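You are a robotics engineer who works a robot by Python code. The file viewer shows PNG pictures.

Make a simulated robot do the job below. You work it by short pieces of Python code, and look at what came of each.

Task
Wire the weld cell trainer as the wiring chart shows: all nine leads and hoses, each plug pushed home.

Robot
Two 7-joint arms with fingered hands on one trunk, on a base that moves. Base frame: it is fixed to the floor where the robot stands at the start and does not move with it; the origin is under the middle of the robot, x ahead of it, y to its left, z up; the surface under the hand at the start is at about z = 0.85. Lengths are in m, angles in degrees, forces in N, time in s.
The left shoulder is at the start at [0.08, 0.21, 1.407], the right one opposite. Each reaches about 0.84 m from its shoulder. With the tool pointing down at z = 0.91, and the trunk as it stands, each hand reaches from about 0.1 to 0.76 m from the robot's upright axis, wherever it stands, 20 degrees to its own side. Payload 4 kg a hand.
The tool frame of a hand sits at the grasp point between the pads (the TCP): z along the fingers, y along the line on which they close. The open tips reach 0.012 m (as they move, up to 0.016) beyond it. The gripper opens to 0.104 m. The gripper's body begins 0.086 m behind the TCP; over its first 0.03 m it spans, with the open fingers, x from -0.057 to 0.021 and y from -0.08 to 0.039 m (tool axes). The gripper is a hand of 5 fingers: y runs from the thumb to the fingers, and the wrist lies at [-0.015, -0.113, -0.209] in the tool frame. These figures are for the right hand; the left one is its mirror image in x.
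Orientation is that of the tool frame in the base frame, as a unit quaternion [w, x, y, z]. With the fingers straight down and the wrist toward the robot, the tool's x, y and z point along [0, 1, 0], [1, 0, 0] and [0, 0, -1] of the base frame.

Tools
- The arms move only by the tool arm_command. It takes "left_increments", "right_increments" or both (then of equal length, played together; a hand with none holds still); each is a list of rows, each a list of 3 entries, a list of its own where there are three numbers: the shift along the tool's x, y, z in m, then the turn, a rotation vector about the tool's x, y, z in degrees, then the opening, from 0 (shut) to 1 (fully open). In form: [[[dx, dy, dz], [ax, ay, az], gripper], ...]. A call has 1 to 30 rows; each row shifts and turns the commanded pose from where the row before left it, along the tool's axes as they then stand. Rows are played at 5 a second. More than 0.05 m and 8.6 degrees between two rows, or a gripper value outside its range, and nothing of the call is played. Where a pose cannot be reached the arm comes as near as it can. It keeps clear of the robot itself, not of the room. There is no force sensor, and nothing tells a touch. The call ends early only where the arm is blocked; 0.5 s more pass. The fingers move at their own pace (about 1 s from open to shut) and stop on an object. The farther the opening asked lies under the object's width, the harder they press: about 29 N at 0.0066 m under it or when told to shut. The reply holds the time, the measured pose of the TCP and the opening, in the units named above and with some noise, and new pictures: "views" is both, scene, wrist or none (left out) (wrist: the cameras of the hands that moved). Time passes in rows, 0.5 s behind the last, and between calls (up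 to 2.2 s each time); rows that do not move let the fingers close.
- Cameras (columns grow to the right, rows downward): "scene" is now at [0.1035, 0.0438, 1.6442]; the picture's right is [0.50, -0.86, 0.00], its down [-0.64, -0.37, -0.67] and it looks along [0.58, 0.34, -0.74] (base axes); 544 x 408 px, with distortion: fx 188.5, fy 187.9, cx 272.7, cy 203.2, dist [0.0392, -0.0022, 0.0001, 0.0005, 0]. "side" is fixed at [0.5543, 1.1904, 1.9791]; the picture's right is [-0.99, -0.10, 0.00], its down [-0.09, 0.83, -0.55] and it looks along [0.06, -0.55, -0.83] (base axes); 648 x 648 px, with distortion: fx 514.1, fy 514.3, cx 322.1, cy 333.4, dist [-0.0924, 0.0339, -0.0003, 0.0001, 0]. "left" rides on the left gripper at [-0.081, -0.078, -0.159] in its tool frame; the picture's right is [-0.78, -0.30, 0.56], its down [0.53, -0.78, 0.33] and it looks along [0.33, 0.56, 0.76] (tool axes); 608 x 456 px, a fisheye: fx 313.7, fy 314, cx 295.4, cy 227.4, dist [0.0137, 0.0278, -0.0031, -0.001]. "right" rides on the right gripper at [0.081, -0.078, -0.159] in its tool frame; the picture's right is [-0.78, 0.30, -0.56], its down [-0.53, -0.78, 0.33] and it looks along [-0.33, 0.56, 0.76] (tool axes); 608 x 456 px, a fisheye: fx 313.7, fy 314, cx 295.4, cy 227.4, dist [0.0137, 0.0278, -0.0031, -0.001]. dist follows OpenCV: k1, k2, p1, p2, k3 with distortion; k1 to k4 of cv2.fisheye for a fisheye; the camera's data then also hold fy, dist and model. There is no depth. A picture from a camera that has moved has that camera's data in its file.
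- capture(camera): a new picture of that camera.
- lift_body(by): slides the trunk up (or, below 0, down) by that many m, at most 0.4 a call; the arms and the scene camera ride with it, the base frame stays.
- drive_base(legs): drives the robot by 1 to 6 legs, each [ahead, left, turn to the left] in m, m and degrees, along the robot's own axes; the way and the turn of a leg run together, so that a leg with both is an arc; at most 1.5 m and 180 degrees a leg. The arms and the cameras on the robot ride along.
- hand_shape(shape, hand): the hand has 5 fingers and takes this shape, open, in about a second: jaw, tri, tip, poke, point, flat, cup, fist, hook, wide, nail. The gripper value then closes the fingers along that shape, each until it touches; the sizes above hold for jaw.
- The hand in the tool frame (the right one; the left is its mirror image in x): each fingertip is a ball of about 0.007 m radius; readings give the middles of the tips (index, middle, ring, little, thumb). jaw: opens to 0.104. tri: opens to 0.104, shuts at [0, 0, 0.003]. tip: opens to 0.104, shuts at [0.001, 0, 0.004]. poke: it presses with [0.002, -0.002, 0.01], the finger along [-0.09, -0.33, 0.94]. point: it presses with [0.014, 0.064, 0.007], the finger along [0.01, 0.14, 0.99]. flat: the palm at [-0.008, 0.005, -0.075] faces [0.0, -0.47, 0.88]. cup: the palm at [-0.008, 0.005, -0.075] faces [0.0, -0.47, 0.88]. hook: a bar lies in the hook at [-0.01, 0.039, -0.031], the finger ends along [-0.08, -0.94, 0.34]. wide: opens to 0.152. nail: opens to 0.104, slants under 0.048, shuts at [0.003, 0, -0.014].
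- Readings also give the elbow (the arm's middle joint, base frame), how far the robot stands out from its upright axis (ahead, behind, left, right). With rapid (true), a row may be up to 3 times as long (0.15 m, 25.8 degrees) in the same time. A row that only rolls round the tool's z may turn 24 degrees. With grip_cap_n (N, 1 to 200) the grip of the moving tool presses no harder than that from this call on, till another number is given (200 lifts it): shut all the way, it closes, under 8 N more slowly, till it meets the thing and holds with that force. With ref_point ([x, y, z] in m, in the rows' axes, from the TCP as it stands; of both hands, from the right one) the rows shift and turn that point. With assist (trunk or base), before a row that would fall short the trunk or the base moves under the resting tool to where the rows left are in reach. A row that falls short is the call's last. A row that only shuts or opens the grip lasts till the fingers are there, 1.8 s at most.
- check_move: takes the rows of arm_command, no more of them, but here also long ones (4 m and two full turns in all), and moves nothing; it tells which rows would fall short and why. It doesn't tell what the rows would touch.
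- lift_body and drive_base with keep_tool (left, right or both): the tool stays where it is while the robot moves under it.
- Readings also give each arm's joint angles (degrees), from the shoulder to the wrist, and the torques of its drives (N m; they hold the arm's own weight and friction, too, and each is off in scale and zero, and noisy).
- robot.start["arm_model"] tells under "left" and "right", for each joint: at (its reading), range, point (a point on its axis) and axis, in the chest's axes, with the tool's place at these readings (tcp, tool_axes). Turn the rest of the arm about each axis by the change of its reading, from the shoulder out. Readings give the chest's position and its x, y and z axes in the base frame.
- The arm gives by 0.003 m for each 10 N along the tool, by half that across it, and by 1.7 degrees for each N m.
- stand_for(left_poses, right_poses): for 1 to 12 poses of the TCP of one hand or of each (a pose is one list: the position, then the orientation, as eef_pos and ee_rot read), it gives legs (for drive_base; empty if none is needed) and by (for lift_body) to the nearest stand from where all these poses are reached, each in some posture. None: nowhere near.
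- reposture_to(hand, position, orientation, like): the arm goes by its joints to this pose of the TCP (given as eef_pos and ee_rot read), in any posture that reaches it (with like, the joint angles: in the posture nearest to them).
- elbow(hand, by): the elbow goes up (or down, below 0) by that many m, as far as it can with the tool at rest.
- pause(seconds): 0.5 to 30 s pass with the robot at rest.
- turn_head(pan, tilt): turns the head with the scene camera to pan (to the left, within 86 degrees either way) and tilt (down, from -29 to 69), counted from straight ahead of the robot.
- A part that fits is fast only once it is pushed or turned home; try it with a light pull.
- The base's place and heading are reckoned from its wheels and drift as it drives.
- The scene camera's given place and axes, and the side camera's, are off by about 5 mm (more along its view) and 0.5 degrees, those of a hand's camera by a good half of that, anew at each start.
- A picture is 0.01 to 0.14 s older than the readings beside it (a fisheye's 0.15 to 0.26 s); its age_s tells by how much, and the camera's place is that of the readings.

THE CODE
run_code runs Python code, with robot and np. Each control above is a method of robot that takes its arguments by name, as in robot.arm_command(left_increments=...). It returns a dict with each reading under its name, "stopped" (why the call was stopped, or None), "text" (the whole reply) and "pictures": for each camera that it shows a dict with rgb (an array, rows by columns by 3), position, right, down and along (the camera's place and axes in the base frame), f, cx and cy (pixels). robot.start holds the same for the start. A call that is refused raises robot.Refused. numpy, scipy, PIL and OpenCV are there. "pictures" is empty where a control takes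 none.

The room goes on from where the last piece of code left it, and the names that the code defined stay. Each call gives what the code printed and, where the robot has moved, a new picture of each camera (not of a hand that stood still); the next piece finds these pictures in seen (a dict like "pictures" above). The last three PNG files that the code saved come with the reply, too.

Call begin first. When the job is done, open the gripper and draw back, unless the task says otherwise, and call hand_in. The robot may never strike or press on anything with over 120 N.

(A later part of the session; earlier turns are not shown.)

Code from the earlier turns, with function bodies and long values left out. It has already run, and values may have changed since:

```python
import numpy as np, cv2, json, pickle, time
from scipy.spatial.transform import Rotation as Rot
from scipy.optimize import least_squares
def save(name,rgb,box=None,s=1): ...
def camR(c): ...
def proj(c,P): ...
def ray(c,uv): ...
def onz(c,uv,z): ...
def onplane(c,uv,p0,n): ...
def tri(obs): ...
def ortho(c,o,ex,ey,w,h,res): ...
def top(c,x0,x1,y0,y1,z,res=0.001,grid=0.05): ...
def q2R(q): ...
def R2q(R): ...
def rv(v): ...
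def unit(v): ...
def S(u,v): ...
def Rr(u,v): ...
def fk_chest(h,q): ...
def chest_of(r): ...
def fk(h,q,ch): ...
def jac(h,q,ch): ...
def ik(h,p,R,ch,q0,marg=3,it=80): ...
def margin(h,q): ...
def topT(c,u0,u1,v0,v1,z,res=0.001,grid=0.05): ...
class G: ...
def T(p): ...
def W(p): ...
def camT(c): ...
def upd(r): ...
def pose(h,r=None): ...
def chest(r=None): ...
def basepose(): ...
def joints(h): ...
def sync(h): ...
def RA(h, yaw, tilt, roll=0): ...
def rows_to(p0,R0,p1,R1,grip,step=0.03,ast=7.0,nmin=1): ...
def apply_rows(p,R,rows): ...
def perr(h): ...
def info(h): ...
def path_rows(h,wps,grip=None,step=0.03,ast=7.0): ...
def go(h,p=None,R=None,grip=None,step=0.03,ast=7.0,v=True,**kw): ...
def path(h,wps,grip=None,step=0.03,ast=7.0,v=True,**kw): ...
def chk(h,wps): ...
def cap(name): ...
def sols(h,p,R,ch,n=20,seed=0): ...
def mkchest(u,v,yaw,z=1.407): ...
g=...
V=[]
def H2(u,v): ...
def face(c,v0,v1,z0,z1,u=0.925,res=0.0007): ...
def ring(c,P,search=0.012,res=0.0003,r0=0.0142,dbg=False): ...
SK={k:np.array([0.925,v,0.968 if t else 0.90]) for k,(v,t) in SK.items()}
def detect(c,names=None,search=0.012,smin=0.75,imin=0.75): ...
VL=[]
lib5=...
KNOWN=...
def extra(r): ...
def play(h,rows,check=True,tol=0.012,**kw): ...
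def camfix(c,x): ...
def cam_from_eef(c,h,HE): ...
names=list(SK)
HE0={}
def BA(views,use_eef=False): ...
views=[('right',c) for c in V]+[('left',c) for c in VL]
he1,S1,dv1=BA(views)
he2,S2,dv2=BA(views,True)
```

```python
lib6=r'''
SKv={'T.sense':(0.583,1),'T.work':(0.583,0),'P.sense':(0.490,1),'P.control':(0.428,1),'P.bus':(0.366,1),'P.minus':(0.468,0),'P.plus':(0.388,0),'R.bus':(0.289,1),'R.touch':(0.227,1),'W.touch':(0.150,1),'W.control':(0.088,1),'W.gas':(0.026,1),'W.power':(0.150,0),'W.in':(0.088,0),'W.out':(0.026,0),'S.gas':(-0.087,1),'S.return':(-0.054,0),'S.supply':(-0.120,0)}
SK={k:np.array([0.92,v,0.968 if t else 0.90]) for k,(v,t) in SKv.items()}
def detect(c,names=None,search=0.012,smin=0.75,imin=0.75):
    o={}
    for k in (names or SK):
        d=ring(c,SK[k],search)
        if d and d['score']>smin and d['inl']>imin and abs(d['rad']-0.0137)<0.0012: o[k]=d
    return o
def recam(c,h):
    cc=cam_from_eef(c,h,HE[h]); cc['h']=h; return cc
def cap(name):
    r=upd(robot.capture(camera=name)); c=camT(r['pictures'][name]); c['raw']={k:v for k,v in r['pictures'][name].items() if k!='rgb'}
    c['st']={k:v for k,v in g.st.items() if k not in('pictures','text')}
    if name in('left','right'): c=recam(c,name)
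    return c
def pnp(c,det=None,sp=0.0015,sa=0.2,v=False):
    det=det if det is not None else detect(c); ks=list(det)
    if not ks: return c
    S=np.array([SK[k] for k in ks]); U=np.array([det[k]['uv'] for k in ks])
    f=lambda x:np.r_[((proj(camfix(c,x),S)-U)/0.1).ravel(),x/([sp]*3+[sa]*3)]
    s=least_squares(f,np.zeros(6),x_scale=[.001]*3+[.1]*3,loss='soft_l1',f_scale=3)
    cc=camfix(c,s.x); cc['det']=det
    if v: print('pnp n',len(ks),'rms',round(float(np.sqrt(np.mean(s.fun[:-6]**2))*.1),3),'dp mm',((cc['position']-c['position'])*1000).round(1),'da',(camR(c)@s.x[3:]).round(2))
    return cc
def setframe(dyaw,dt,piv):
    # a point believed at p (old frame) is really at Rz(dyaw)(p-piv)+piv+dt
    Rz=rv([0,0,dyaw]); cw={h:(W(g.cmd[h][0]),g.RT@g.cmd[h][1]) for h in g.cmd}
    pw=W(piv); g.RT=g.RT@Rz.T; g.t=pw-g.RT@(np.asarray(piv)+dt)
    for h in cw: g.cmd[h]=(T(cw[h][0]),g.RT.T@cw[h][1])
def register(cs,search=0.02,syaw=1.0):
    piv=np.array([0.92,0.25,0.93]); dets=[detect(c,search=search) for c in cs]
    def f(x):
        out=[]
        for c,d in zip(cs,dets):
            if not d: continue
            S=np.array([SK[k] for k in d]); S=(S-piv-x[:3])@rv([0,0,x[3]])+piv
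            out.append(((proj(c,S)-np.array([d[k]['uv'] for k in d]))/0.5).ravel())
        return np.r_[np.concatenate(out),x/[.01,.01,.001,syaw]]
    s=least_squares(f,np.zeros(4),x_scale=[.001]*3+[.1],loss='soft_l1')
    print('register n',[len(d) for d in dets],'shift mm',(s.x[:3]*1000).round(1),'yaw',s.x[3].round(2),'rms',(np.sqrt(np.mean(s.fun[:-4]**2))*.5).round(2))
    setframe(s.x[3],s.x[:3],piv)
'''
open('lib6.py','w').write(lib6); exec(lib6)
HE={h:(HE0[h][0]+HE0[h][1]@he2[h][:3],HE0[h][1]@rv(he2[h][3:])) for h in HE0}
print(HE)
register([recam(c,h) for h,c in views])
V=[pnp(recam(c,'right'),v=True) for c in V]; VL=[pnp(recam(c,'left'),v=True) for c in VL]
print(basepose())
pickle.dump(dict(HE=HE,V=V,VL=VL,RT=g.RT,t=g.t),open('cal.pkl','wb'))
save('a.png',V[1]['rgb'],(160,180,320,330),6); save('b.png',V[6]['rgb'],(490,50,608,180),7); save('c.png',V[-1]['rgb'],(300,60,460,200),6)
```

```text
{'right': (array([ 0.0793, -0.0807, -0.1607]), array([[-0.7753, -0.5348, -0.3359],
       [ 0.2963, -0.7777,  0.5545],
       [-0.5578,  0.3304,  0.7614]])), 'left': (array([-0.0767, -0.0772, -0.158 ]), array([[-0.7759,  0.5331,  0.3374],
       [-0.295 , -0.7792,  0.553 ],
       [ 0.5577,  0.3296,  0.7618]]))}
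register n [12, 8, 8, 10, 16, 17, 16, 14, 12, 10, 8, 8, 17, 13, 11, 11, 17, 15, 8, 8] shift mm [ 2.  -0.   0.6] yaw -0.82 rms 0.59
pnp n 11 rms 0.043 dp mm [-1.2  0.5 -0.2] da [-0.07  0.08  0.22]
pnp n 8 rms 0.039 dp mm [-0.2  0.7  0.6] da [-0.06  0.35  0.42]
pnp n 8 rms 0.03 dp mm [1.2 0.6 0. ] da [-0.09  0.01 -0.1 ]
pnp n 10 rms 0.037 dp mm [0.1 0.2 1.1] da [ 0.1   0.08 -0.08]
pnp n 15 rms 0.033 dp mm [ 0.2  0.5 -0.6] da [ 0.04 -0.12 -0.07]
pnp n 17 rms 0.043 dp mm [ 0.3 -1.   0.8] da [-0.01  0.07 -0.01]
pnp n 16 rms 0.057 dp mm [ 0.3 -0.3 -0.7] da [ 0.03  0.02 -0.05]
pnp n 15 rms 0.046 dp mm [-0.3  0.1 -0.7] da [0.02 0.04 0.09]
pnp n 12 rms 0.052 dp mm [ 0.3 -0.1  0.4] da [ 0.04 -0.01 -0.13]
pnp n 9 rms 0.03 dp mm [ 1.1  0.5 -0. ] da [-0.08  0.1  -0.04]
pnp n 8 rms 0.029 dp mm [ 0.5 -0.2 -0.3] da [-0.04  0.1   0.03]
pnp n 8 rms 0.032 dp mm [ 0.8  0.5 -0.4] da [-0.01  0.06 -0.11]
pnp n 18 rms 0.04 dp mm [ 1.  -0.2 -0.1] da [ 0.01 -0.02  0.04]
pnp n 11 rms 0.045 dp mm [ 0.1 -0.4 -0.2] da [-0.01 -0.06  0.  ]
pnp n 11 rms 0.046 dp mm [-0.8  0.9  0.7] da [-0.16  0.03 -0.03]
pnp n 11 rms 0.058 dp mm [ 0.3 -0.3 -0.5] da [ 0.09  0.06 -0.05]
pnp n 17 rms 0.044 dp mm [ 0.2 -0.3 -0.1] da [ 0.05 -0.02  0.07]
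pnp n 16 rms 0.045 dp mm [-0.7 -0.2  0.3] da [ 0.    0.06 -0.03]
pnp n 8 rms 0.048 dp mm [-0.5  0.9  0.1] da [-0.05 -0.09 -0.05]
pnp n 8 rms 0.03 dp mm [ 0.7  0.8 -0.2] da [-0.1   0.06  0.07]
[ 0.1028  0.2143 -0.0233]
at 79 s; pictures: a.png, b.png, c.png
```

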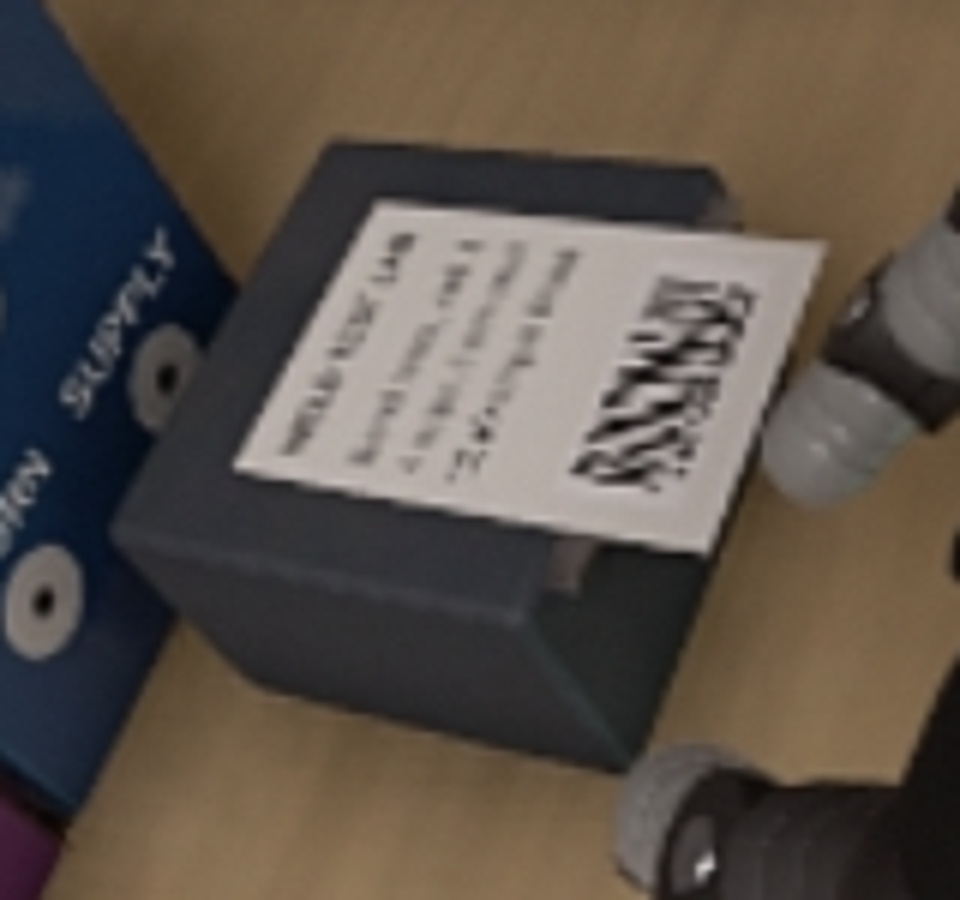

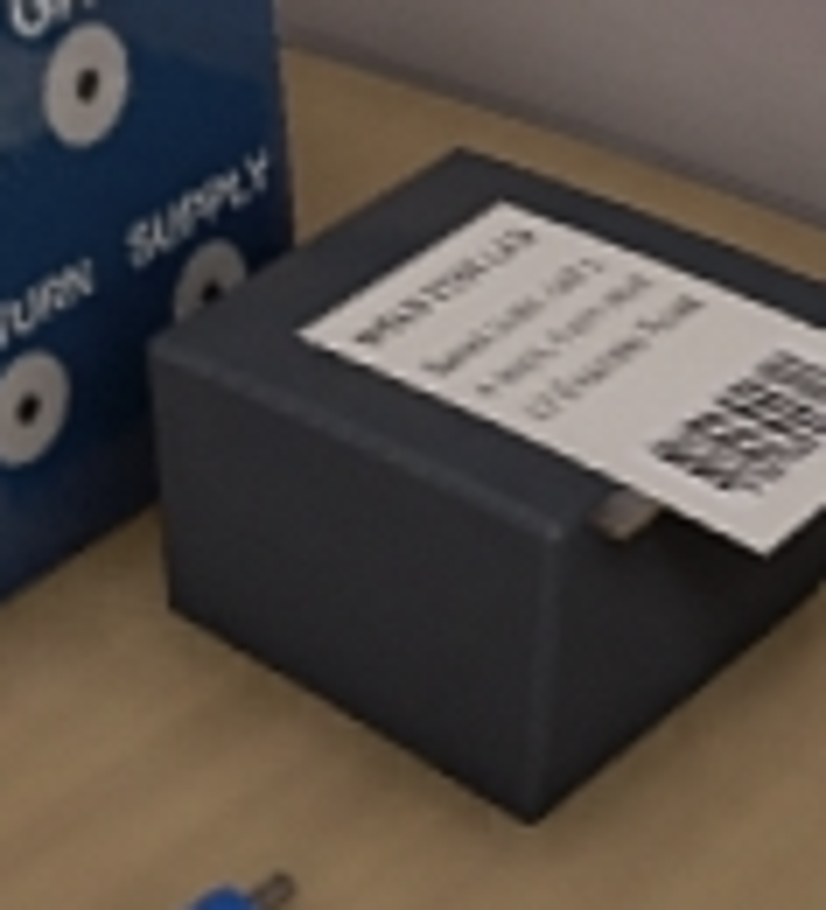

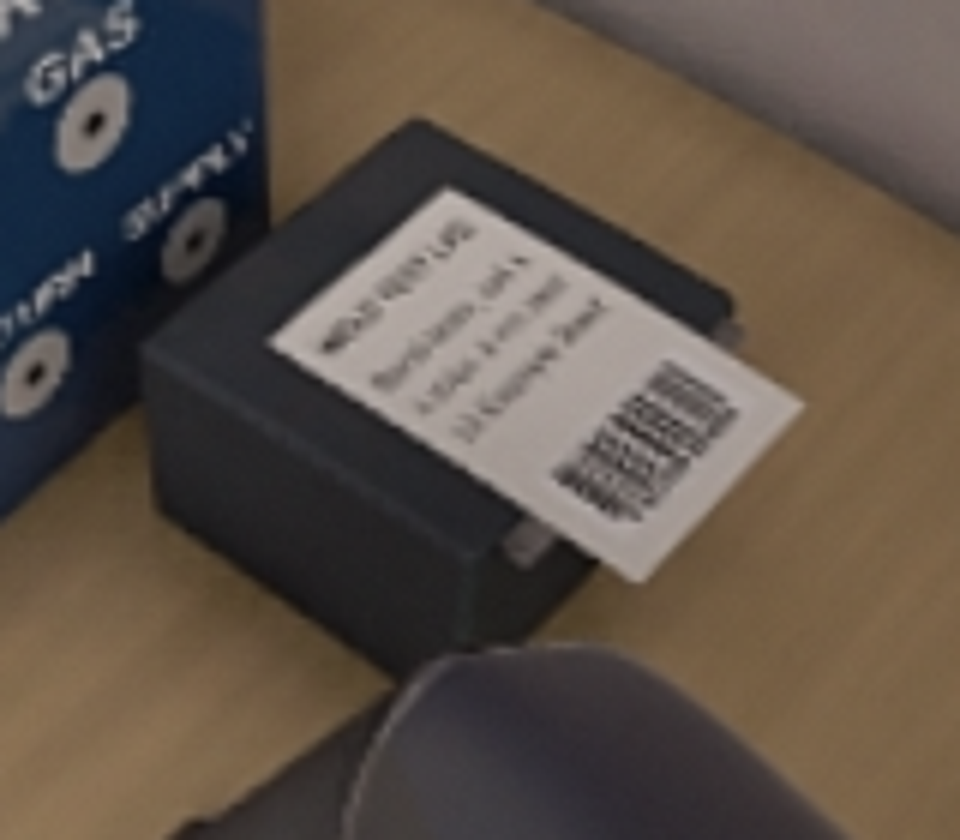

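```python
def Z(box,s): return lambda u,v:(box[0]+(u+.5)/s-.5,box[1]+(v+.5)/s-.5)
za,zb,zc=Z((160,180),6),Z((490,50),7),Z((300,60),6)
for n,a,b,c in [('top BL',(112,530),(153,348),(142,352)),('top BR',(333,142),(462,148),(418,116)),('top FL',(523,614),(556,528),(470,560)),('bot BL',(268,688),(170,604),(158,510)),('bot FL',(632,772),(533,826),None),('lab BL',(233,467),(297,333),(268,343)),('lab FL',(708,553),(766,555),(638,583)),('top FR',(712,168),None,(735,298))]:
    ob=[(cc,z(*p)) for cc,z,p in [(V[1],za,a),(V[6],zb,b),(V[-1],zc,c)] if p]
    print(n,tri(ob))
print('chart BL',tri([(V[6],H2(336,403)),(V[4],H2(33,745)),(VL[2],H2(1011,438))]))
print('chart BR',tri([(V[6],H2(858,84)),(V[4],H2(406,303)),(V[1],H2(119,532))]))
sc=camT(seen['scene'])
print('chart TR',tri([(V[4],H2(151,46)),(sc,(316.5,122.5))]))
print('chart TL',tri([(V[6],H2(158,89)),(sc,(224.5,122.5))]))
print('box TFL',tri([(V[6],H2(172,563)),(VL[2],H2(762,252))]),'box BFL',tri([(V[6],H2(330,665)),(VL[2],H2(675,433))]))
print('sign BR',tri([(V[6],H2(243,622)),(VL[2],H2(668,288))]),'sign TR',tri([(V[6],H2(111,408)),(VL[2],H2(839,70))]))
save('a.png',top(V[7],0.48,0.9,0.1,0.58,0.858,0.0004))
save('b.png',top(V[2],0.52,0.9,-0.35,0.1,0.858,0.0004))
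```

```text
top BL (array([ 0.8881, -0.0652,  0.9226]), [0.8, 0.2, 0.5])
top BR (array([ 0.8875, -0.181 ,  0.9245]), [0.3, 0.0, 0.2])
top FL (array([ 0.7832, -0.0664,  0.9232]), [0.7, 0.4, 0.6])
bot BL (array([ 0.8877, -0.0654,  0.8521]), [1.7, 1.0, 0.6])
bot FL (array([ 0.7822, -0.0658,  0.8521]), [0.5, 0.4])
lab BL (array([ 0.8628, -0.0851,  0.9262]), [0.2, 0.2, 0.2])
lab FL (array([ 0.7488, -0.0857,  0.9256]), [0.3, 0.4, 0.3])
top FR (array([ 0.7814, -0.1792,  0.9267]), [0.0, 0.0])
chart BL (array([0.9484, 0.438 , 1.0382]), [1.0, 0.4, 0.8])
chart BR (array([0.947 , 0.0186, 1.0375]), [0.2, 0.3, 0.5])
chart TR (array([1.0904, 0.0188, 1.2948]), [0.1, 0.0])
chart TL (array([1.0916, 0.4373, 1.2943]), [0.0, 0.0])
box TFL (array([0.9217, 0.6284, 1.0324]), [0.5, 0.5]) box BFL (array([0.9219, 0.6272, 0.8545]), [0.4, 0.4])
sign BR (array([1.0476, 0.7736, 0.8639]), [1.2, 1.3]) sign TR (array([1.2143, 0.7864, 1.1134]), [0.6, 0.7])
at 79 s; pictures: a.png, b.png
```

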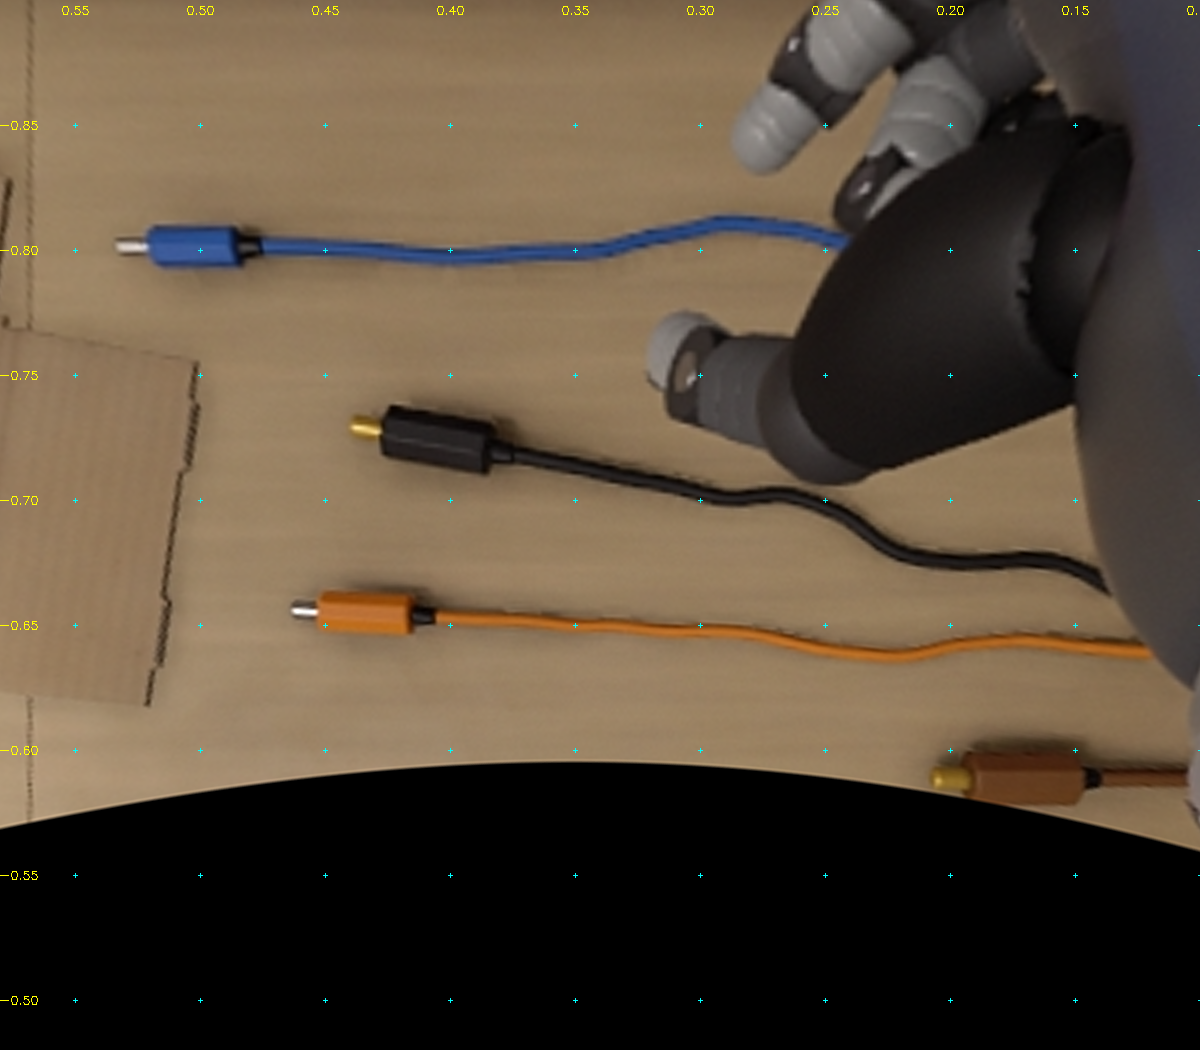

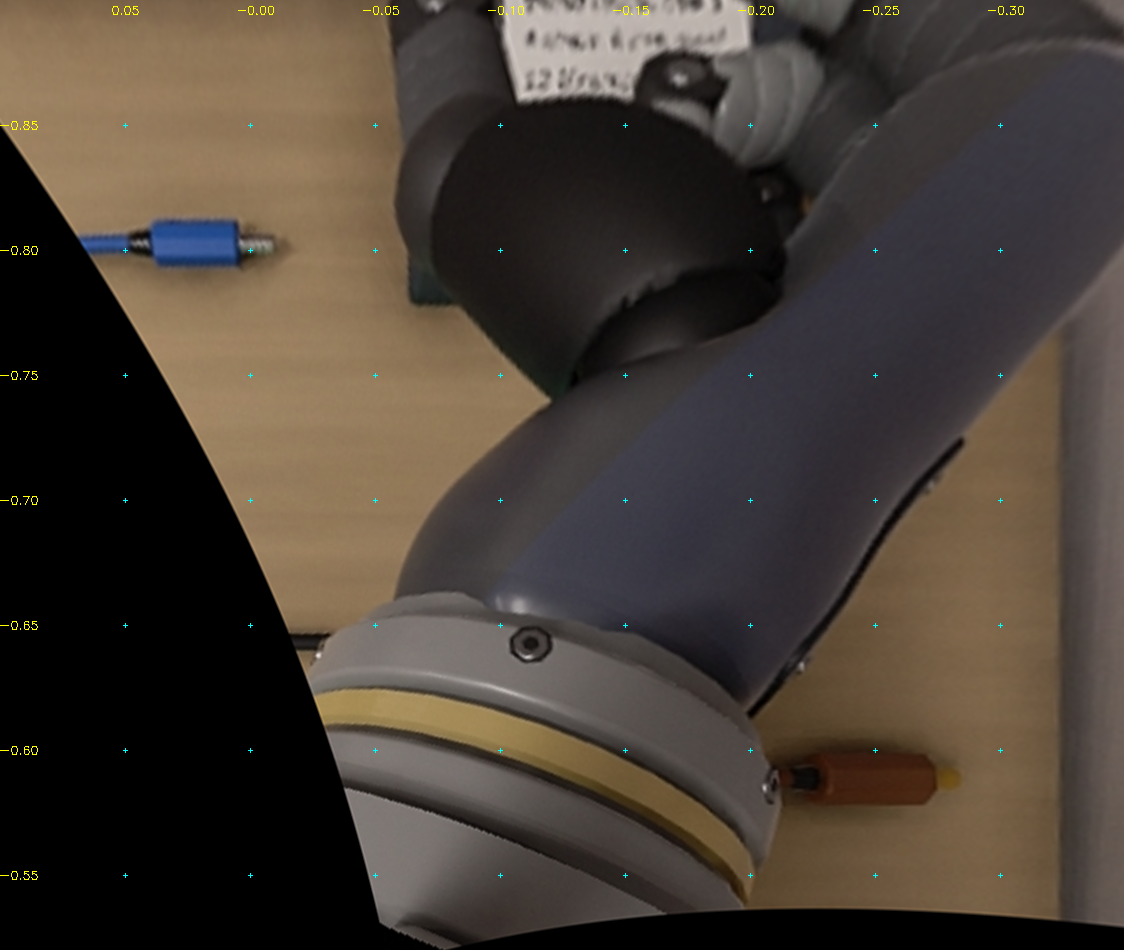

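```python
lib7=r'''
def sd_box(P,lo,hi):
    d=np.maximum(np.asarray(lo)-P,P-np.asarray(hi))
    return np.linalg.norm(np.maximum(d,0),axis=-1)+np.minimum(d.max(-1),0)
def sd_slab(P,a,b,v0,v1,th=0.004):
    a=np.array(a);b=np.array(b);e=b-a;L=np.linalg.norm(e);e=e/L
    q=P[:,[0,2]]-a
    X=np.stack([q@e,P[:,1],q@np.array([-e[1],e[0]])],-1)
    return sd_box(X,[0,v0,-th],[L,v1,th])
if not hasattr(g,'prn'): g.prn=np.array([0.835,-0.123])
def env(P):
    o={'table':sd_box(P,[0.485,-0.33,0.80],[1.28,2.0,0.851]),'card':sd_box(P,[0.34,0.62,0.85],[0.6,1.0,0.856]),'rwall':P[:,1]+0.33,'bwall':1.275-P[:,0],
       'boxes':sd_box(P,[0.92,-0.153,0.85],[1.045,0.629,1.036]),'chart':sd_slab(P,[0.948,1.038],[1.091,1.295],0.018,0.438),
       'sign':np.minimum(sd_slab(P,[1.047,0.86],[1.215,1.115],0.775,1.3),sd_box(P,[1.047,0.775,0.85],[1.22,1.3,0.87])),
       'prn':sd_box(P,[g.prn[0]-0.086,g.prn[1]-0.058,0.85],[g.prn[0]+0.053,g.prn[1]+0.058,0.926])}
    for k,(lo,hi) in getattr(g,'obst',{}).items(): o[k]=sd_box(P,lo,hi)
    return o
HS=[((0.004,0.03,-0.025),.012),((0.004,0.035,-0.05),.014),((0.003,0.02,-0.075),.02),((0,-0.035,-0.025),.014),((0,-0.03,-0.055),.022),((0,-0.03,-0.085),.025),
    ((-0.012,0.02,-0.04),.013),((-0.03,0.018,-0.045),.013),((-0.045,0.012,-0.052),.013),((-0.02,0.015,-0.075),.02),((-0.04,0.01,-0.08),.018),((-0.018,-0.02,-0.105),.036),
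    ((-0.015,-0.05,-0.128),.042),((-0.015,-0.08,-0.165),.048),((-0.015,-0.113,-0.209),.068),((0.085,-0.085,-0.168),.03),((0.05,-0.08,-0.165),.015)]
def hand_spheres(h,p,R):
    C=np.array([s[0] for s in HS])*([1,1,1] if h=='right' else [-1,1,1]); return p+C@R.T,np.array([s[1] for s in HS])
def arm_spheres(h,q,ch):
    p,R,pts,_=fk(h,q,ch); C,r=hand_spheres(h,p,R)
    t=np.linspace(0,1,7)[:,None]
    return np.vstack([C,pts[1]+(pts[3]-pts[1])*t,pts[3]+(pts[5]-pts[3])*t[1:-1]]),np.r_[r,[.075,.07,.055,.055,.055,.06,.062],[.055,.05,.05,.05,.05]]
def clr(C,r,skip=()):
    best=(9,None,None)
    for k,d in env(C).items():
        if k in skip: continue
        i=int(np.argmin(d-r))
        if d[i]-r[i]<best[0]: best=(round(float(d[i]-r[i]),3),k,i)
    return best
def armclr(h,q=None,ch=None,skip=(),i0=0):
    C,r=arm_spheres(h,joints(h) if q is None else q,ch or chest()); b=clr(C[i0:],r[i0:],skip); return (b[0],b[1],b[2]+i0)
def best(h,p,R,ch=None,n=14,k=3,skip=()):
    ch=ch or chest(); s=sols(h,p,R,ch,n)
    for m,q,e in s[:k]: print('   m',round(m),q.round(0),'elb',e.round(2),'arm',armclr(h,q,ch,skip,14),'hand',clr(*hand_spheres(h,np.array(p),R),skip))
    if not s: print('   none')
    return s
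def info(h):
    p,R=pose(h); e,a=perr(h)
    print(h,'p',p,'err',e.round(1),a.round(1),'w',g.st[h+'_grip_width'],'q',joints(h).round(0),'elb',T(g.st[h+'_elbow']).round(2),'clr',armclr(h,i0=12))
def drive(u,v,hd=0,**kw):
    b=basepose(); d=rv([0,0,-b[2]])@np.array([u-b[0],v-b[1],0]); legs=[]
    if np.linalg.norm(d)>0.003: legs.append([float(d[0]),float(d[1]),0.])
    if abs(hd-b[2])>1.5: legs.append([0.,0.,float(hd-b[2])])
    r=upd(robot.drive_base(legs=legs,**kw)); sync('left'); sync('right'); print('base',basepose(),extra(r))
def lift(z,**kw):
    r=upd(robot.lift_body(by=float(z-chest()[0][2]),**kw)); sync('left'); sync('right'); print('chest',chest()[0],extra(r))
'''
open('lib7.py','w').write(lib7); exec(lib7)
for ch in [mkchest(.32,.2,0,1.3),mkchest(.32,.2,0,1.4)]:
    print(ch[0])
    for p,yaw,t in [([0.83,-0.123,0.90],0,20),([0.68,-0.123,0.90],0,20),([0.9,-0.12,0.90],0,35),([0.9,0.15,0.90],0,35),([0.9,0.39,0.90],0,35),([0.8,0.5,0.86],90,35),([0.62,-0.12,0.86],-90,35)]:
        print(p,yaw,t); best('right',p,RA('right',yaw,t),ch,k=2,skip=('prn',))
```

```text
[0.32 0.2  1.3 ]
[0.83, -0.123, 0.9] 0 20
   m 39 [-38.  20.  49.  88. -49. -76.  85.] elb [0.46 0.06 1.01] arm (0.055, 'boxes', 15) hand (0.055, 'boxes', 15)
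   m 33 [-17.  16.  21.  88. -42. -82.  91.] elb [0.46 0.01 1.01] arm (0.055, 'boxes', 15) hand (0.055, 'boxes', 15)
[0.68, -0.123, 0.9] 0 20
   m 32 [ 37. -17. -30. 115. -43. -77.  88.] elb [0.31 0.04 1.02] arm (0.157, 'table', 26) hand (0.058, 'table', 3)
   m 32 [ 45. -19. -36. 115. -44. -74.  86.] elb [0.31 0.06 1.02] arm (0.158, 'table', 26) hand (0.058, 'table', 3)
[0.9, -0.12, 0.9] 0 35
   m 52 [-23.  20.  30.  78. -48. -63. 103.] elb [0.47 0.03 1.01] arm (0.039, 'boxes', 15) hand (0.019, 'boxes', 0)
   m 52 [-22.  20.  29.  78. -48. -63. 103.] elb [0.47 0.03 1.01] arm (0.039, 'boxes', 15) hand (0.019, 'boxes', 0)
[0.9, 0.15, 0.9] 0 35
   m 40 [-59.  43.  50.  53.  99.  75. -47.] elb [0.48 0.16 1.07] arm (0.039, 'boxes', 15) hand (0.019, 'boxes', 0)
   m 39 [-65.  50.  71.  53. -98. -66. 133.] elb [0.48 0.2  1.1 ] arm (0.039, 'boxes', 15) hand (0.019, 'boxes', 0)
[0.9, 0.39, 0.9] 0 35
   none
[0.8, 0.5, 0.86] 90 35
   m 37 [-30.  57. -88.  39.  15. -35. 121.] elb [0.63 0.1  1.14] arm (0.104, 'table', 14) hand (0.013, 'table', 8)
   m 37 [-38.  44. -40.  39.  -7. -36.  95.] elb [0.56 0.1  1.07] arm (0.104, 'table', 14) hand (0.013, 'table', 8)
[0.62, -0.12, 0.86] -90 35
   m 29 [-51.  61. 118.  79.  67.  78. -12.] elb [0.55 0.21 1.16] arm (0.104, 'table', 14) hand (0.013, 'table', 8)
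   m 26 [-56.  50. 107.  79.  82.  89. -15.] elb [0.51 0.19 1.11] arm (0.104, 'table', 14) hand (0.013, 'table', 8)
[0.32 0.2  1.4 ]
[0.83, -0.123, 0.9] 0 20
   m 53 [-40.  18.  54.  71. -53. -62.  98.] elb [0.45 0.05 1.11] arm (0.055, 'boxes', 15) hand (0.055, 'boxes', 15)
   m 48 [-18.  13.  22.  71. -44. -67. 104.] elb [0.44 0.01 1.1 ] arm (0.055, 'boxes', 15) hand (0.055, 'boxes', 15)
[0.68, -0.123, 0.9] 0 20
   m 49 [ 16. -17. -12.  97. -43. -65. 105.] elb [0.3  0.01 1.12] arm (0.172, 'table', 14) hand (0.058, 'table', 3)
   m 47 [ 36. -19. -25.  97. -47. -60. 100.] elb [0.3  0.05 1.12] arm (0.172, 'table', 14) hand (0.058, 'table', 3)
[0.9, -0.12, 0.9] 0 35
   m 53 [-22.  20.  33.  60. -57. -49. 119.] elb [0.47 0.03 1.11] arm (0.039, 'boxes', 15) hand (0.019, 'boxes', 0)
   m 53 [-22.  20.  32.  60. -57. -49. 119.] elb [0.47 0.03 1.11] arm (0.039, 'boxes', 15) hand (0.019, 'boxes', 0)
[0.9, 0.15, 0.9] 0 35
   m 27 [-52.  60. 118.  29.  17.  53. -17.] elb [0.54 0.21 1.26] arm (0.039, 'boxes', 15) hand (0.019, 'boxes', 0)
   m 27 [-50.  44.  50.  29.  90.  66. -28.] elb [0.51 0.15 1.17] arm (0.039, 'boxes', 15) hand (0.019, 'boxes', 0)
[0.9, 0.39, 0.9] 0 35
   none
[0.8, 0.5, 0.86] 90 35
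   none
[0.62, -0.12, 0.86] -90 35
   m 32 [-46.  47. 115.  58.  75.  78.  -0.] elb [0.54 0.16 1.2 ] arm (0.104, 'table', 14) hand (0.013, 'table', 8)
   m 32 [-48.  42. 107.  58.  85.  83.  -1.] elb [0.52 0.15 1.18] arm (0.104, 'table', 14) hand (0.013, 'table', 8)
at 79 s; pictures: none, as the robot has not moved
```

```python
sync('left');sync('right'); info('right')
r=upd(robot.elbow(hand='right',by=-0.12)); sync('right'); info('right')
go('right',[0.52,-0.02,1.12],RA('right',30,25))
go('left',[0.50,0.55,1.15],RA('left',-70,15))
drive(0.32,0.22,0)
info('left');info('right'); print(g.st['stands out'])
```

```text
right p [ 0.5765 -0.0477  1.1994] err [0. 0. 0.] [0. 0. 0.] w 0.029 q [ 80.  66. -83. 122.  45. -74.  77.] elb [ 0.22 -0.26  1.28] clr (-0.002, 'rwall', 23)
right p [ 0.5768 -0.046   1.1985] err [0. 0. 0.] [0. 0. 0.] w 0.029 q [ 68.  39. -59. 122.  32. -92.  55.] elb [ 0.24 -0.16  1.17] clr (0.098, 'rwall', 23)
right p [ 0.5205 -0.0171  1.1219] err [0.5 2.9 1.9] [-0.   0.1  0.4] w 0.029 q [  95.   13. -108.  130.  -18.  -94.   78.] elb [ 0.16 -0.06  1.12] clr (0.201, 'rwall', 23)
left p [0.4994 0.5486 1.1503] err [-0.6 -1.4  0.3] [-0.4  0.1  0.2] w 0.0292 q [ -15.   26.   63.  124.    6. -110.  -22.] elb [0.3  0.37 1.14] clr (0.277, 'table', 23)
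base [0.3246 0.2268 0.1767] []
left p [0.7244 0.5544 1.1492] err [0. 0. 0.] [0. 0. 0.] w 0.0292 q [ -15.   26.   63.  124.    6. -110.  -22.] elb [0.52 0.38 1.14] clr (0.222, 'table', 23)
right p [ 0.7439 -0.009   1.1206] err [0. 0. 0.] [0. 0. 0.] w 0.029 q [  95.   13. -108.  130.  -18.  -94.   78.] elb [ 0.38 -0.06  1.11] clr (0.21, 'rwall', 23)
[0.444, 0.27, 0.418, 0.339]
at 88 s; pictures: scene, right, left, side
```

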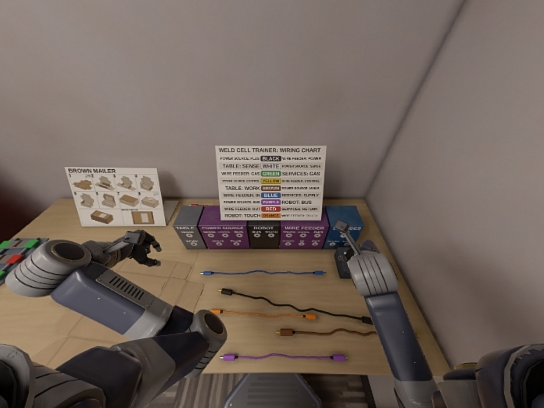

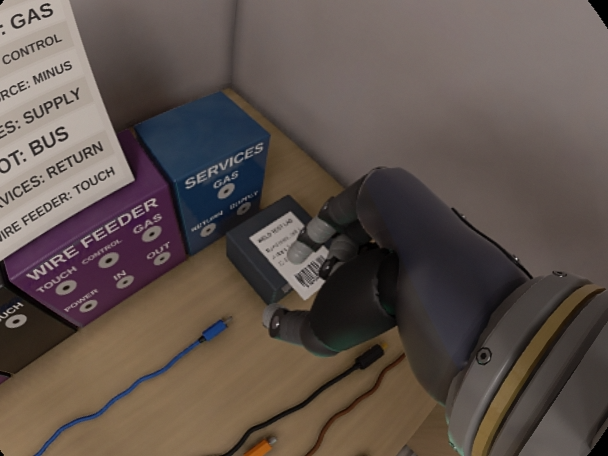

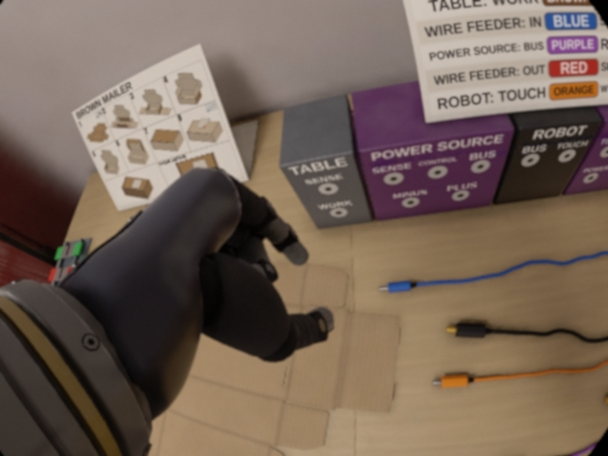

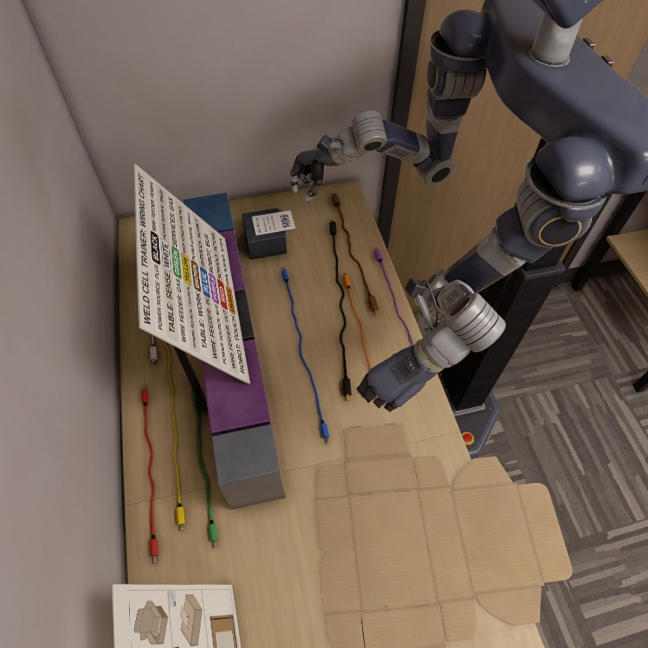

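```python
register([cap('right'),cap('left')],search=0.025); print(basepose())
r=upd(robot.elbow(hand='left',by=0.06)); sync('left'); info('left')
go('right',[0.83,-0.12,1.02],RA('right',0,15))
r=upd(robot.hand_shape(shape='wide',hand='right')); g.grip['right']=1.0; print(r['right_fingertips'],r['right_grip_width'])
go('right',[0.838,-0.123,0.97],RA('right',0,12))
```

```text
register n [10, 8] shift mm [-1.2 -1.  -1.1] yaw -0.04 rms 0.49
[0.3234 0.2262 0.1357]
left p [0.7229 0.5549 1.1496] err [0. 0. 0.] [0. 0. 0.] w 0.0292 q [ -26.   46.   82.  124.  -12. -109.  -44.] elb [0.59 0.32 1.2 ] clr (0.284, 'table', 23)
right p [ 0.8307 -0.1183  1.0214] err [0.7 1.7 1.4] [ 0.2 -0.3 -0.2] w 0.029 q [ 48.  29. -62.  89. -14. -98. 105.] elb [ 0.48 -0.1   1.14] clr (0.128, 'chart', 15)
[[0.0044, 0.0807, -0.0137], [-0.0116, 0.082, -0.0125], [-0.028, 0.0754, -0.0118], [-0.0466, 0.07, -0.0285], [-0.0007, -0.0833, -0.0139]] 0.1504
right p [ 0.8392 -0.1234  0.9701] err [ 1.2 -0.4  0.1] [ 0.2 -0.   0.1] w 0.152 q [ 45.  30. -62.  78. -13. -92. 108.] elb [ 0.49 -0.1   1.14] clr (0.092, 'chart', 15)
at 93 s; pictures: scene, right, side
```

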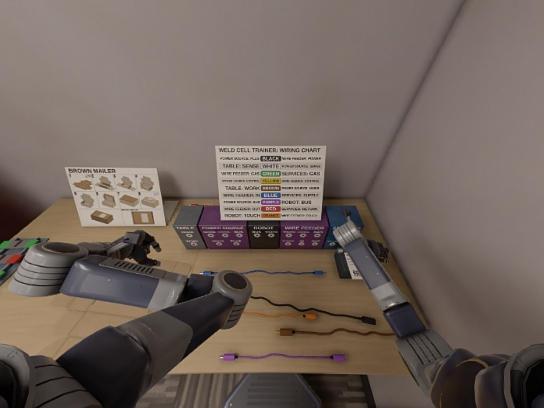

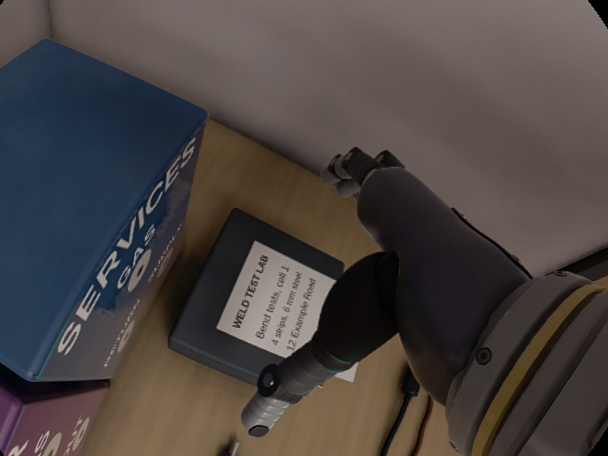

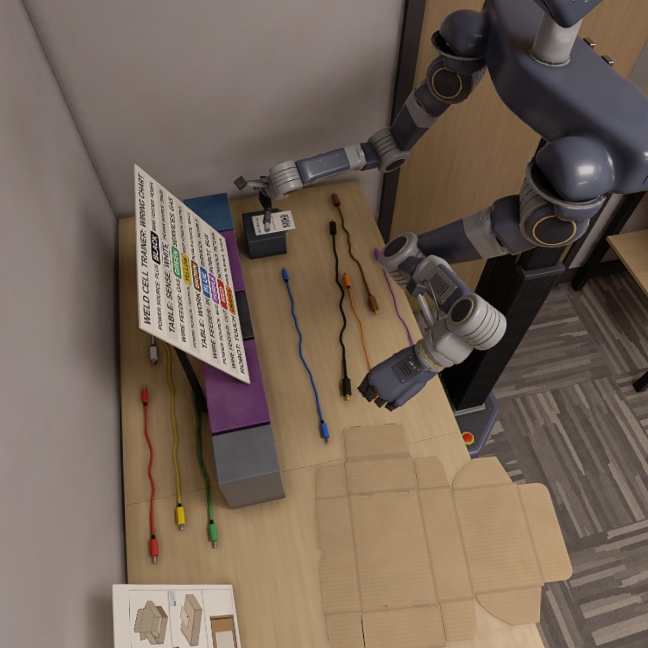

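```python
go('right',[0.840,-0.123,0.897],step=0.015)
r=go('right',grip=0.6,grip_cap_n=15); print(r['right_fingertips'],r['right_joint torques'])
c0=cap('right'); s0=cap('side')
r=go('right',[0.836,-0.123,0.900],step=0.002); print(r['right_fingertips'],r['right_joint torques'])
c1=cap('right'); s1=cap('side')
save('a.png',np.hstack([c0['rgb'],c1['rgb']]))
```

```text
right p [ 0.8415 -0.124   0.9029] err [ 1.5 -1.   5.9] [ 0.9 -0.4  0.1] w 0.152 q [ 43.  28. -64.  66. -13. -81. 114.] elb [ 0.49 -0.09  1.14] clr (0.031, 'boxes', 15)
right p [ 0.841  -0.1263  0.904 ] err [ 1.  -3.3  7. ] [ 0.4 -0.3  0.1] w 0.1335 q [ 43.  28. -64.  66. -13. -81. 114.] elb [ 0.49 -0.09  1.14] clr (0.031, 'boxes', 15)
[[0.0055, 0.07, -0.0026], [-0.0113, 0.0647, 0.0008], [-0.0265, 0.0674, -0.0031], [-0.043, 0.0689, -0.0283], [0.0012, -0.0845, -0.0142]] [0.32, 6.08, 1.22, 4.15, 0.24, 0.33, 0.0]
right p [ 0.8397 -0.1268  0.9046] err [ 3.7 -3.8  4.6] [ 0.1 -0.5  0.1] w 0.132 q [ 44.  28. -64.  67. -14. -81. 114.] elb [ 0.49 -0.09  1.14] clr (0.033, 'boxes', 15)
[[0.0067, 0.0681, -0.0015], [-0.0113, 0.0647, 0.0008], [-0.0273, 0.0665, -0.0037], [-0.043, 0.0689, -0.0283], [0.0018, -0.0842, -0.0158]] [0.23, 3.46, 0.39, 4.26, 0.54, -0.56, -0.24]
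at 97 s; pictures: scene, right, side, a.png
```

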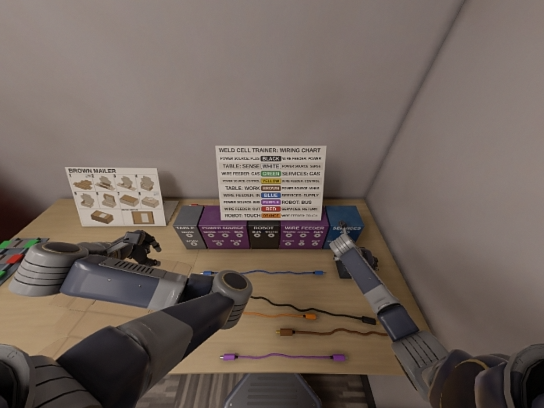

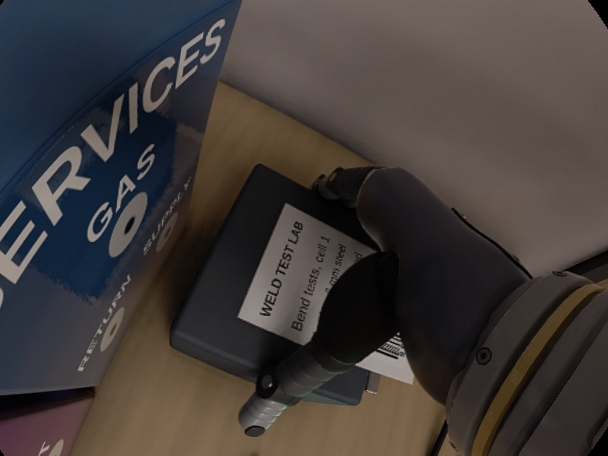

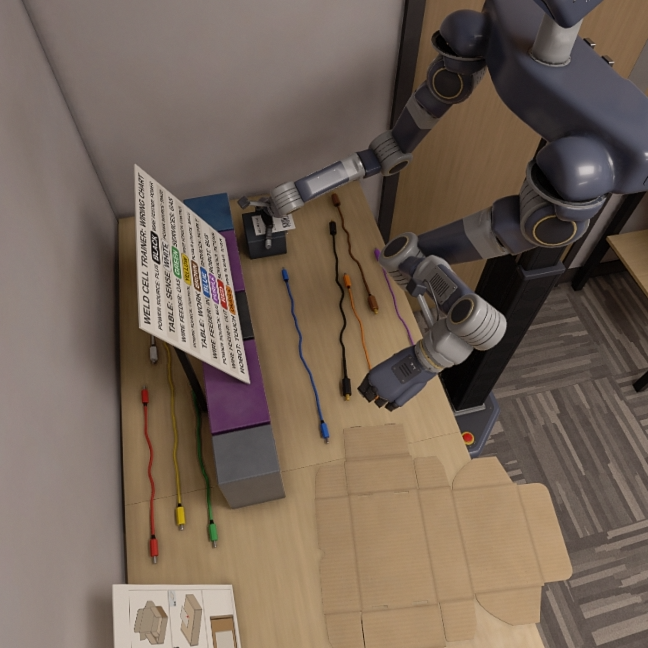

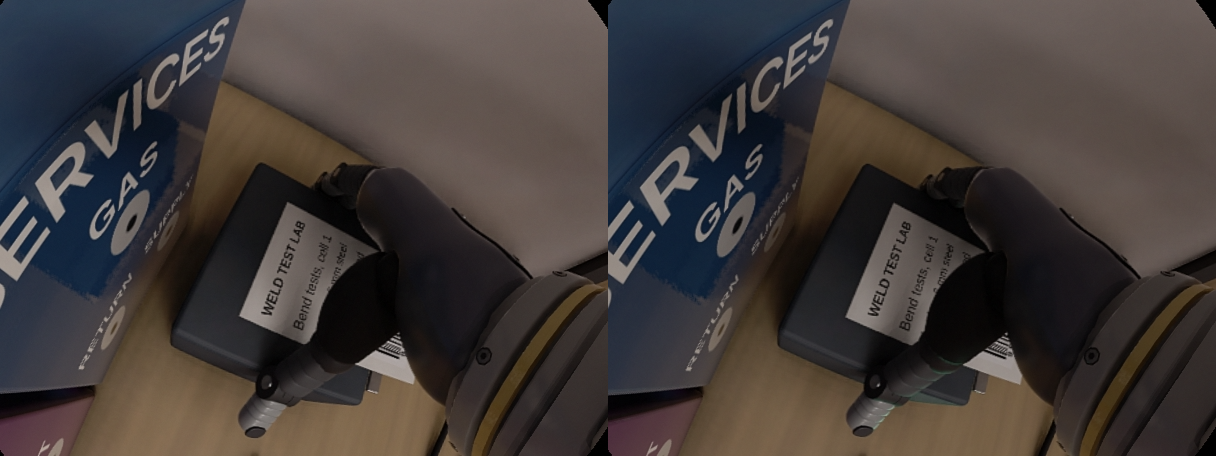

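```python
go('right',[0.840,-0.121,0.925],grip=1.0,step=0.01)
r=go('right',grip=0.85); print(r['right_fingertips'])
r=go('right',[0.840,-0.121,0.912],step=0.005); print(r['right_joint torques'])
r=go('right',grip=0.6,grip_cap_n=20); print(r['right_fingertips'],r['right_joint torques'])
r=play('right',[[[0,0,0],[0,0,0],0.6]]*4); info('right'); print(r['right_fingertips'],r['right_joint torques'])
```

```text
right p [ 0.8415 -0.1229  0.9254] err [ 1.5 -1.9  0.4] [ 0.3 -0.1  0. ] w 0.1517 q [ 43.  28. -63.  70. -14. -85. 112.] elb [ 0.49 -0.1   1.14] clr (0.05, 'boxes', 15)
right p [ 0.8414 -0.1232  0.9257] err [ 1.4 -2.2  0.7] [ 0.3 -0.1  0. ] w 0.1275 q [ 43.  28. -63.  70. -14. -85. 112.] elb [ 0.49 -0.1   1.14] clr (0.05, 'boxes', 15)
[[0.006, 0.0718, -0.0053], [-0.0109, 0.0721, -0.0037], [-0.0273, 0.072, -0.0087], [-0.0431, 0.0652, -0.0255], [0.0, -0.0719, -0.0042]]
right p [ 0.8409 -0.1237  0.9127] err [ 0.9 -2.7  0.7] [ 0.3 -0.1  0. ] w 0.1275 q [ 43.  28. -63.  68. -14. -83. 113.] elb [ 0.49 -0.09  1.13] clr (0.039, 'boxes', 15)
[0.94, 10.98, 2.26, 7.23, -1.07, 0.14, 0.01]
right p [ 0.8414 -0.1253  0.9155] err [ 1.4 -4.3  3.5] [-0.5  0.1  0.3] w 0.1117 q [ 43.  28. -63.  68. -14. -84. 113.] elb [ 0.49 -0.09  1.14] clr (0.04, 'boxes', 15)
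[[0.006, 0.0649, 0.0001], [-0.0108, 0.0629, 0.0031], [-0.0278, 0.0645, -0.0014], [-0.0422, 0.0599, -0.021], [0.0, -0.0686, -0.0026]] [-0.23, 7.72, 1.05, 7.29, 0.32, 0.68, 0.19]
right p [ 0.8414 -0.1251  0.916 ] err [ 1.4 -4.1  4. ] [-0.5  0.1  0.3] w 0.1111 q [ 43.  28. -63.  68. -14. -84. 113.] elb [ 0.49 -0.09  1.14] clr (0.04, 'boxes', 15)
[[0.006, 0.0649, 0.0001], [-0.0108, 0.0629, 0.0031], [-0.0282, 0.0634, -0.0026], [-0.0415, 0.0591, -0.02], [0.0005, -0.0677, -0.0026]] [-0.98, 8.27, 1.57, 6.66, 0.62, 0.62, 0.25]
at 103 s; pictures: scene, right, side
```

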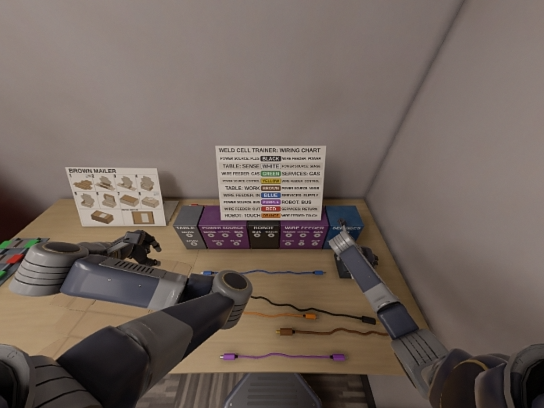

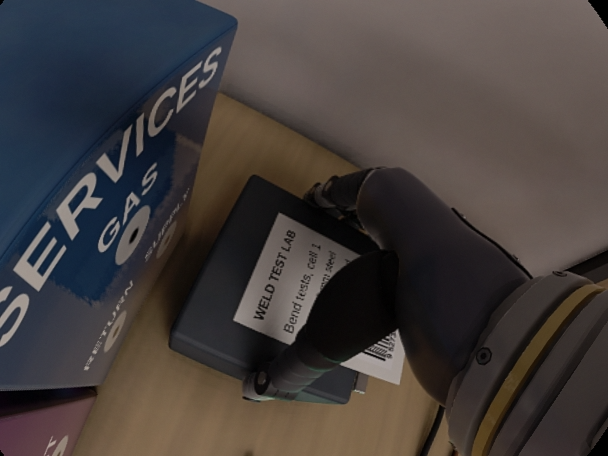

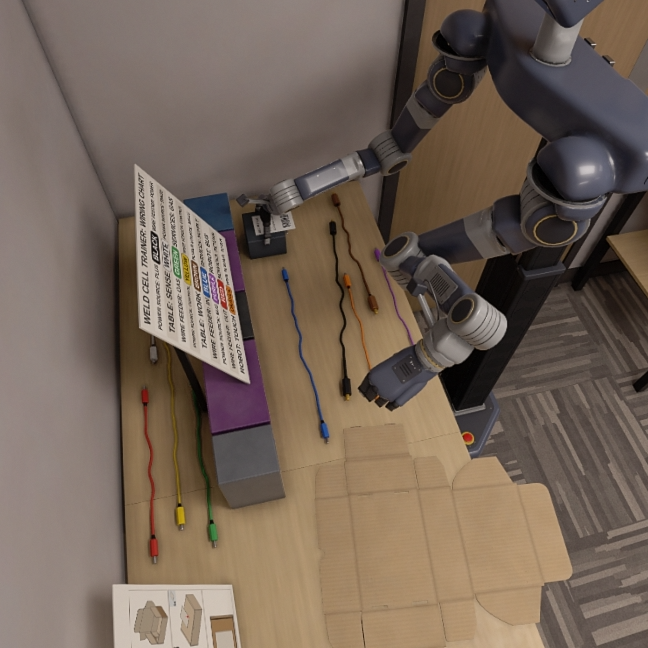

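```python
def tq(h): return np.array(g.st[h+'_joint torques'])
def force(h,t0):
    J=jac(h,joints(h),chest())[:3]; w=np.array([1/.6,1/.8,1/.5,1/.5,1/.2,1/.2,1/.1])
    return np.linalg.lstsq(J.T*w[:,None],(tq(h)-t0)*w,rcond=None)[0]   # force the hand exerts
t0=np.array([0.94, 10.98, 2.26, 7.23, -1.07, 0.14, 0.01])
print(force('right',t0))
def lab(c):
    im=top(c,0.6,0.92,-0.3,0.0,0.926,0.001,0); m=(im.min(2)>110)
    n,l,s,ce=cv2.connectedComponentsWithStats(m.astype(np.uint8)); i=1+np.argmax(s[1:,4]); return s[i,:4]
for u in [0.840,0.837,0.834]:
    go('right',[u,-0.1235,0.917],v=False); print(perr('right')[0].round(1),force('right',t0).round(1),g.st['right_grip_width'])
    c=cap('right'); print(lab(c))
```

```text
[ 1.6651  3.9248 -5.9486]
[ 0.1 -1.4  1.1] [2.  0.7 3.7] 0.1094
[ 85 125  37  47]
[ 2.7 -3.1  2.6] [-1.4  0.8  2.2] 0.1087
[ 87 126  38  47]
[ 4.1 -2.1 -0.2] [-4.2  0.8  1.6] 0.1088
[ 86 126  37  45]
at 104 s; pictures: scene, side
```

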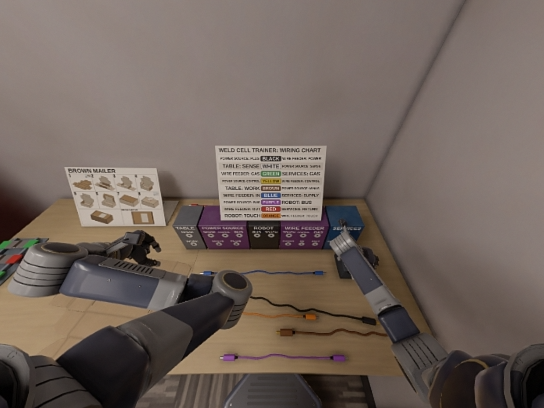

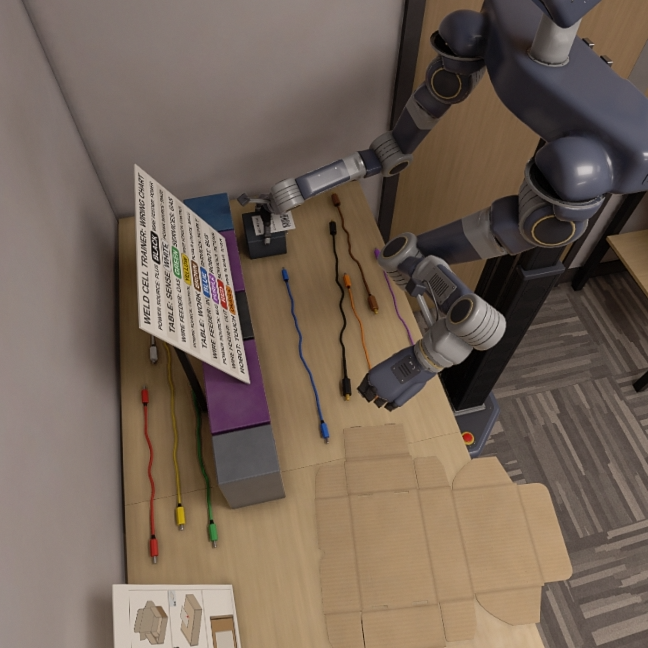

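```python
ims=[]
for u in [0.831,0.828,0.825,0.822]:
    play('right',path_rows('right',[([u,-0.1235,0.917],None)]),tol=0.02); F=force('right',t0); print(pose('right')[0],perr('right')[0].round(1),F.round(1),g.st['right_grip_width'],g.st['right_fingertips'][0],g.st['right_fingertips'][4])
    c=cap('right'); ims.append(top(c,0.76,0.92,-0.2,-0.04,0.926,0.0005,0.02))
    if F[0]<-12: break
save('a.png',np.hstack(ims))
```

```text
[ 0.8384 -0.1259  0.9173] [ 7.4 -2.4  0.3] [-7.1  0.6 -0.3] 0.1084 [0.0074, 0.0653, -0.0002] [0.0024, -0.0674, -0.0015]
[ 0.8341 -0.125   0.9189] [ 6.1 -1.5  1.9] [-7.4  0.4  0.2] 0.1088 [0.0074, 0.0653, -0.0002] [0.0011, -0.0674, -0.0021]
[ 0.8305 -0.1257  0.9176] [ 5.5 -2.2  0.6] [-7.8  0.7  0.4] 0.1093 [0.0078, 0.0645, 0.0005] [0.0017, -0.0679, -0.0021]
[ 0.8266 -0.126   0.9196] [ 4.6 -2.5  2.6] [-8.7  1.4  1.6] 0.1092 [0.0082, 0.0644, -0.0002] [0.0017, -0.0679, -0.0021]
at 107 s; pictures: scene, right, side, a.png
```

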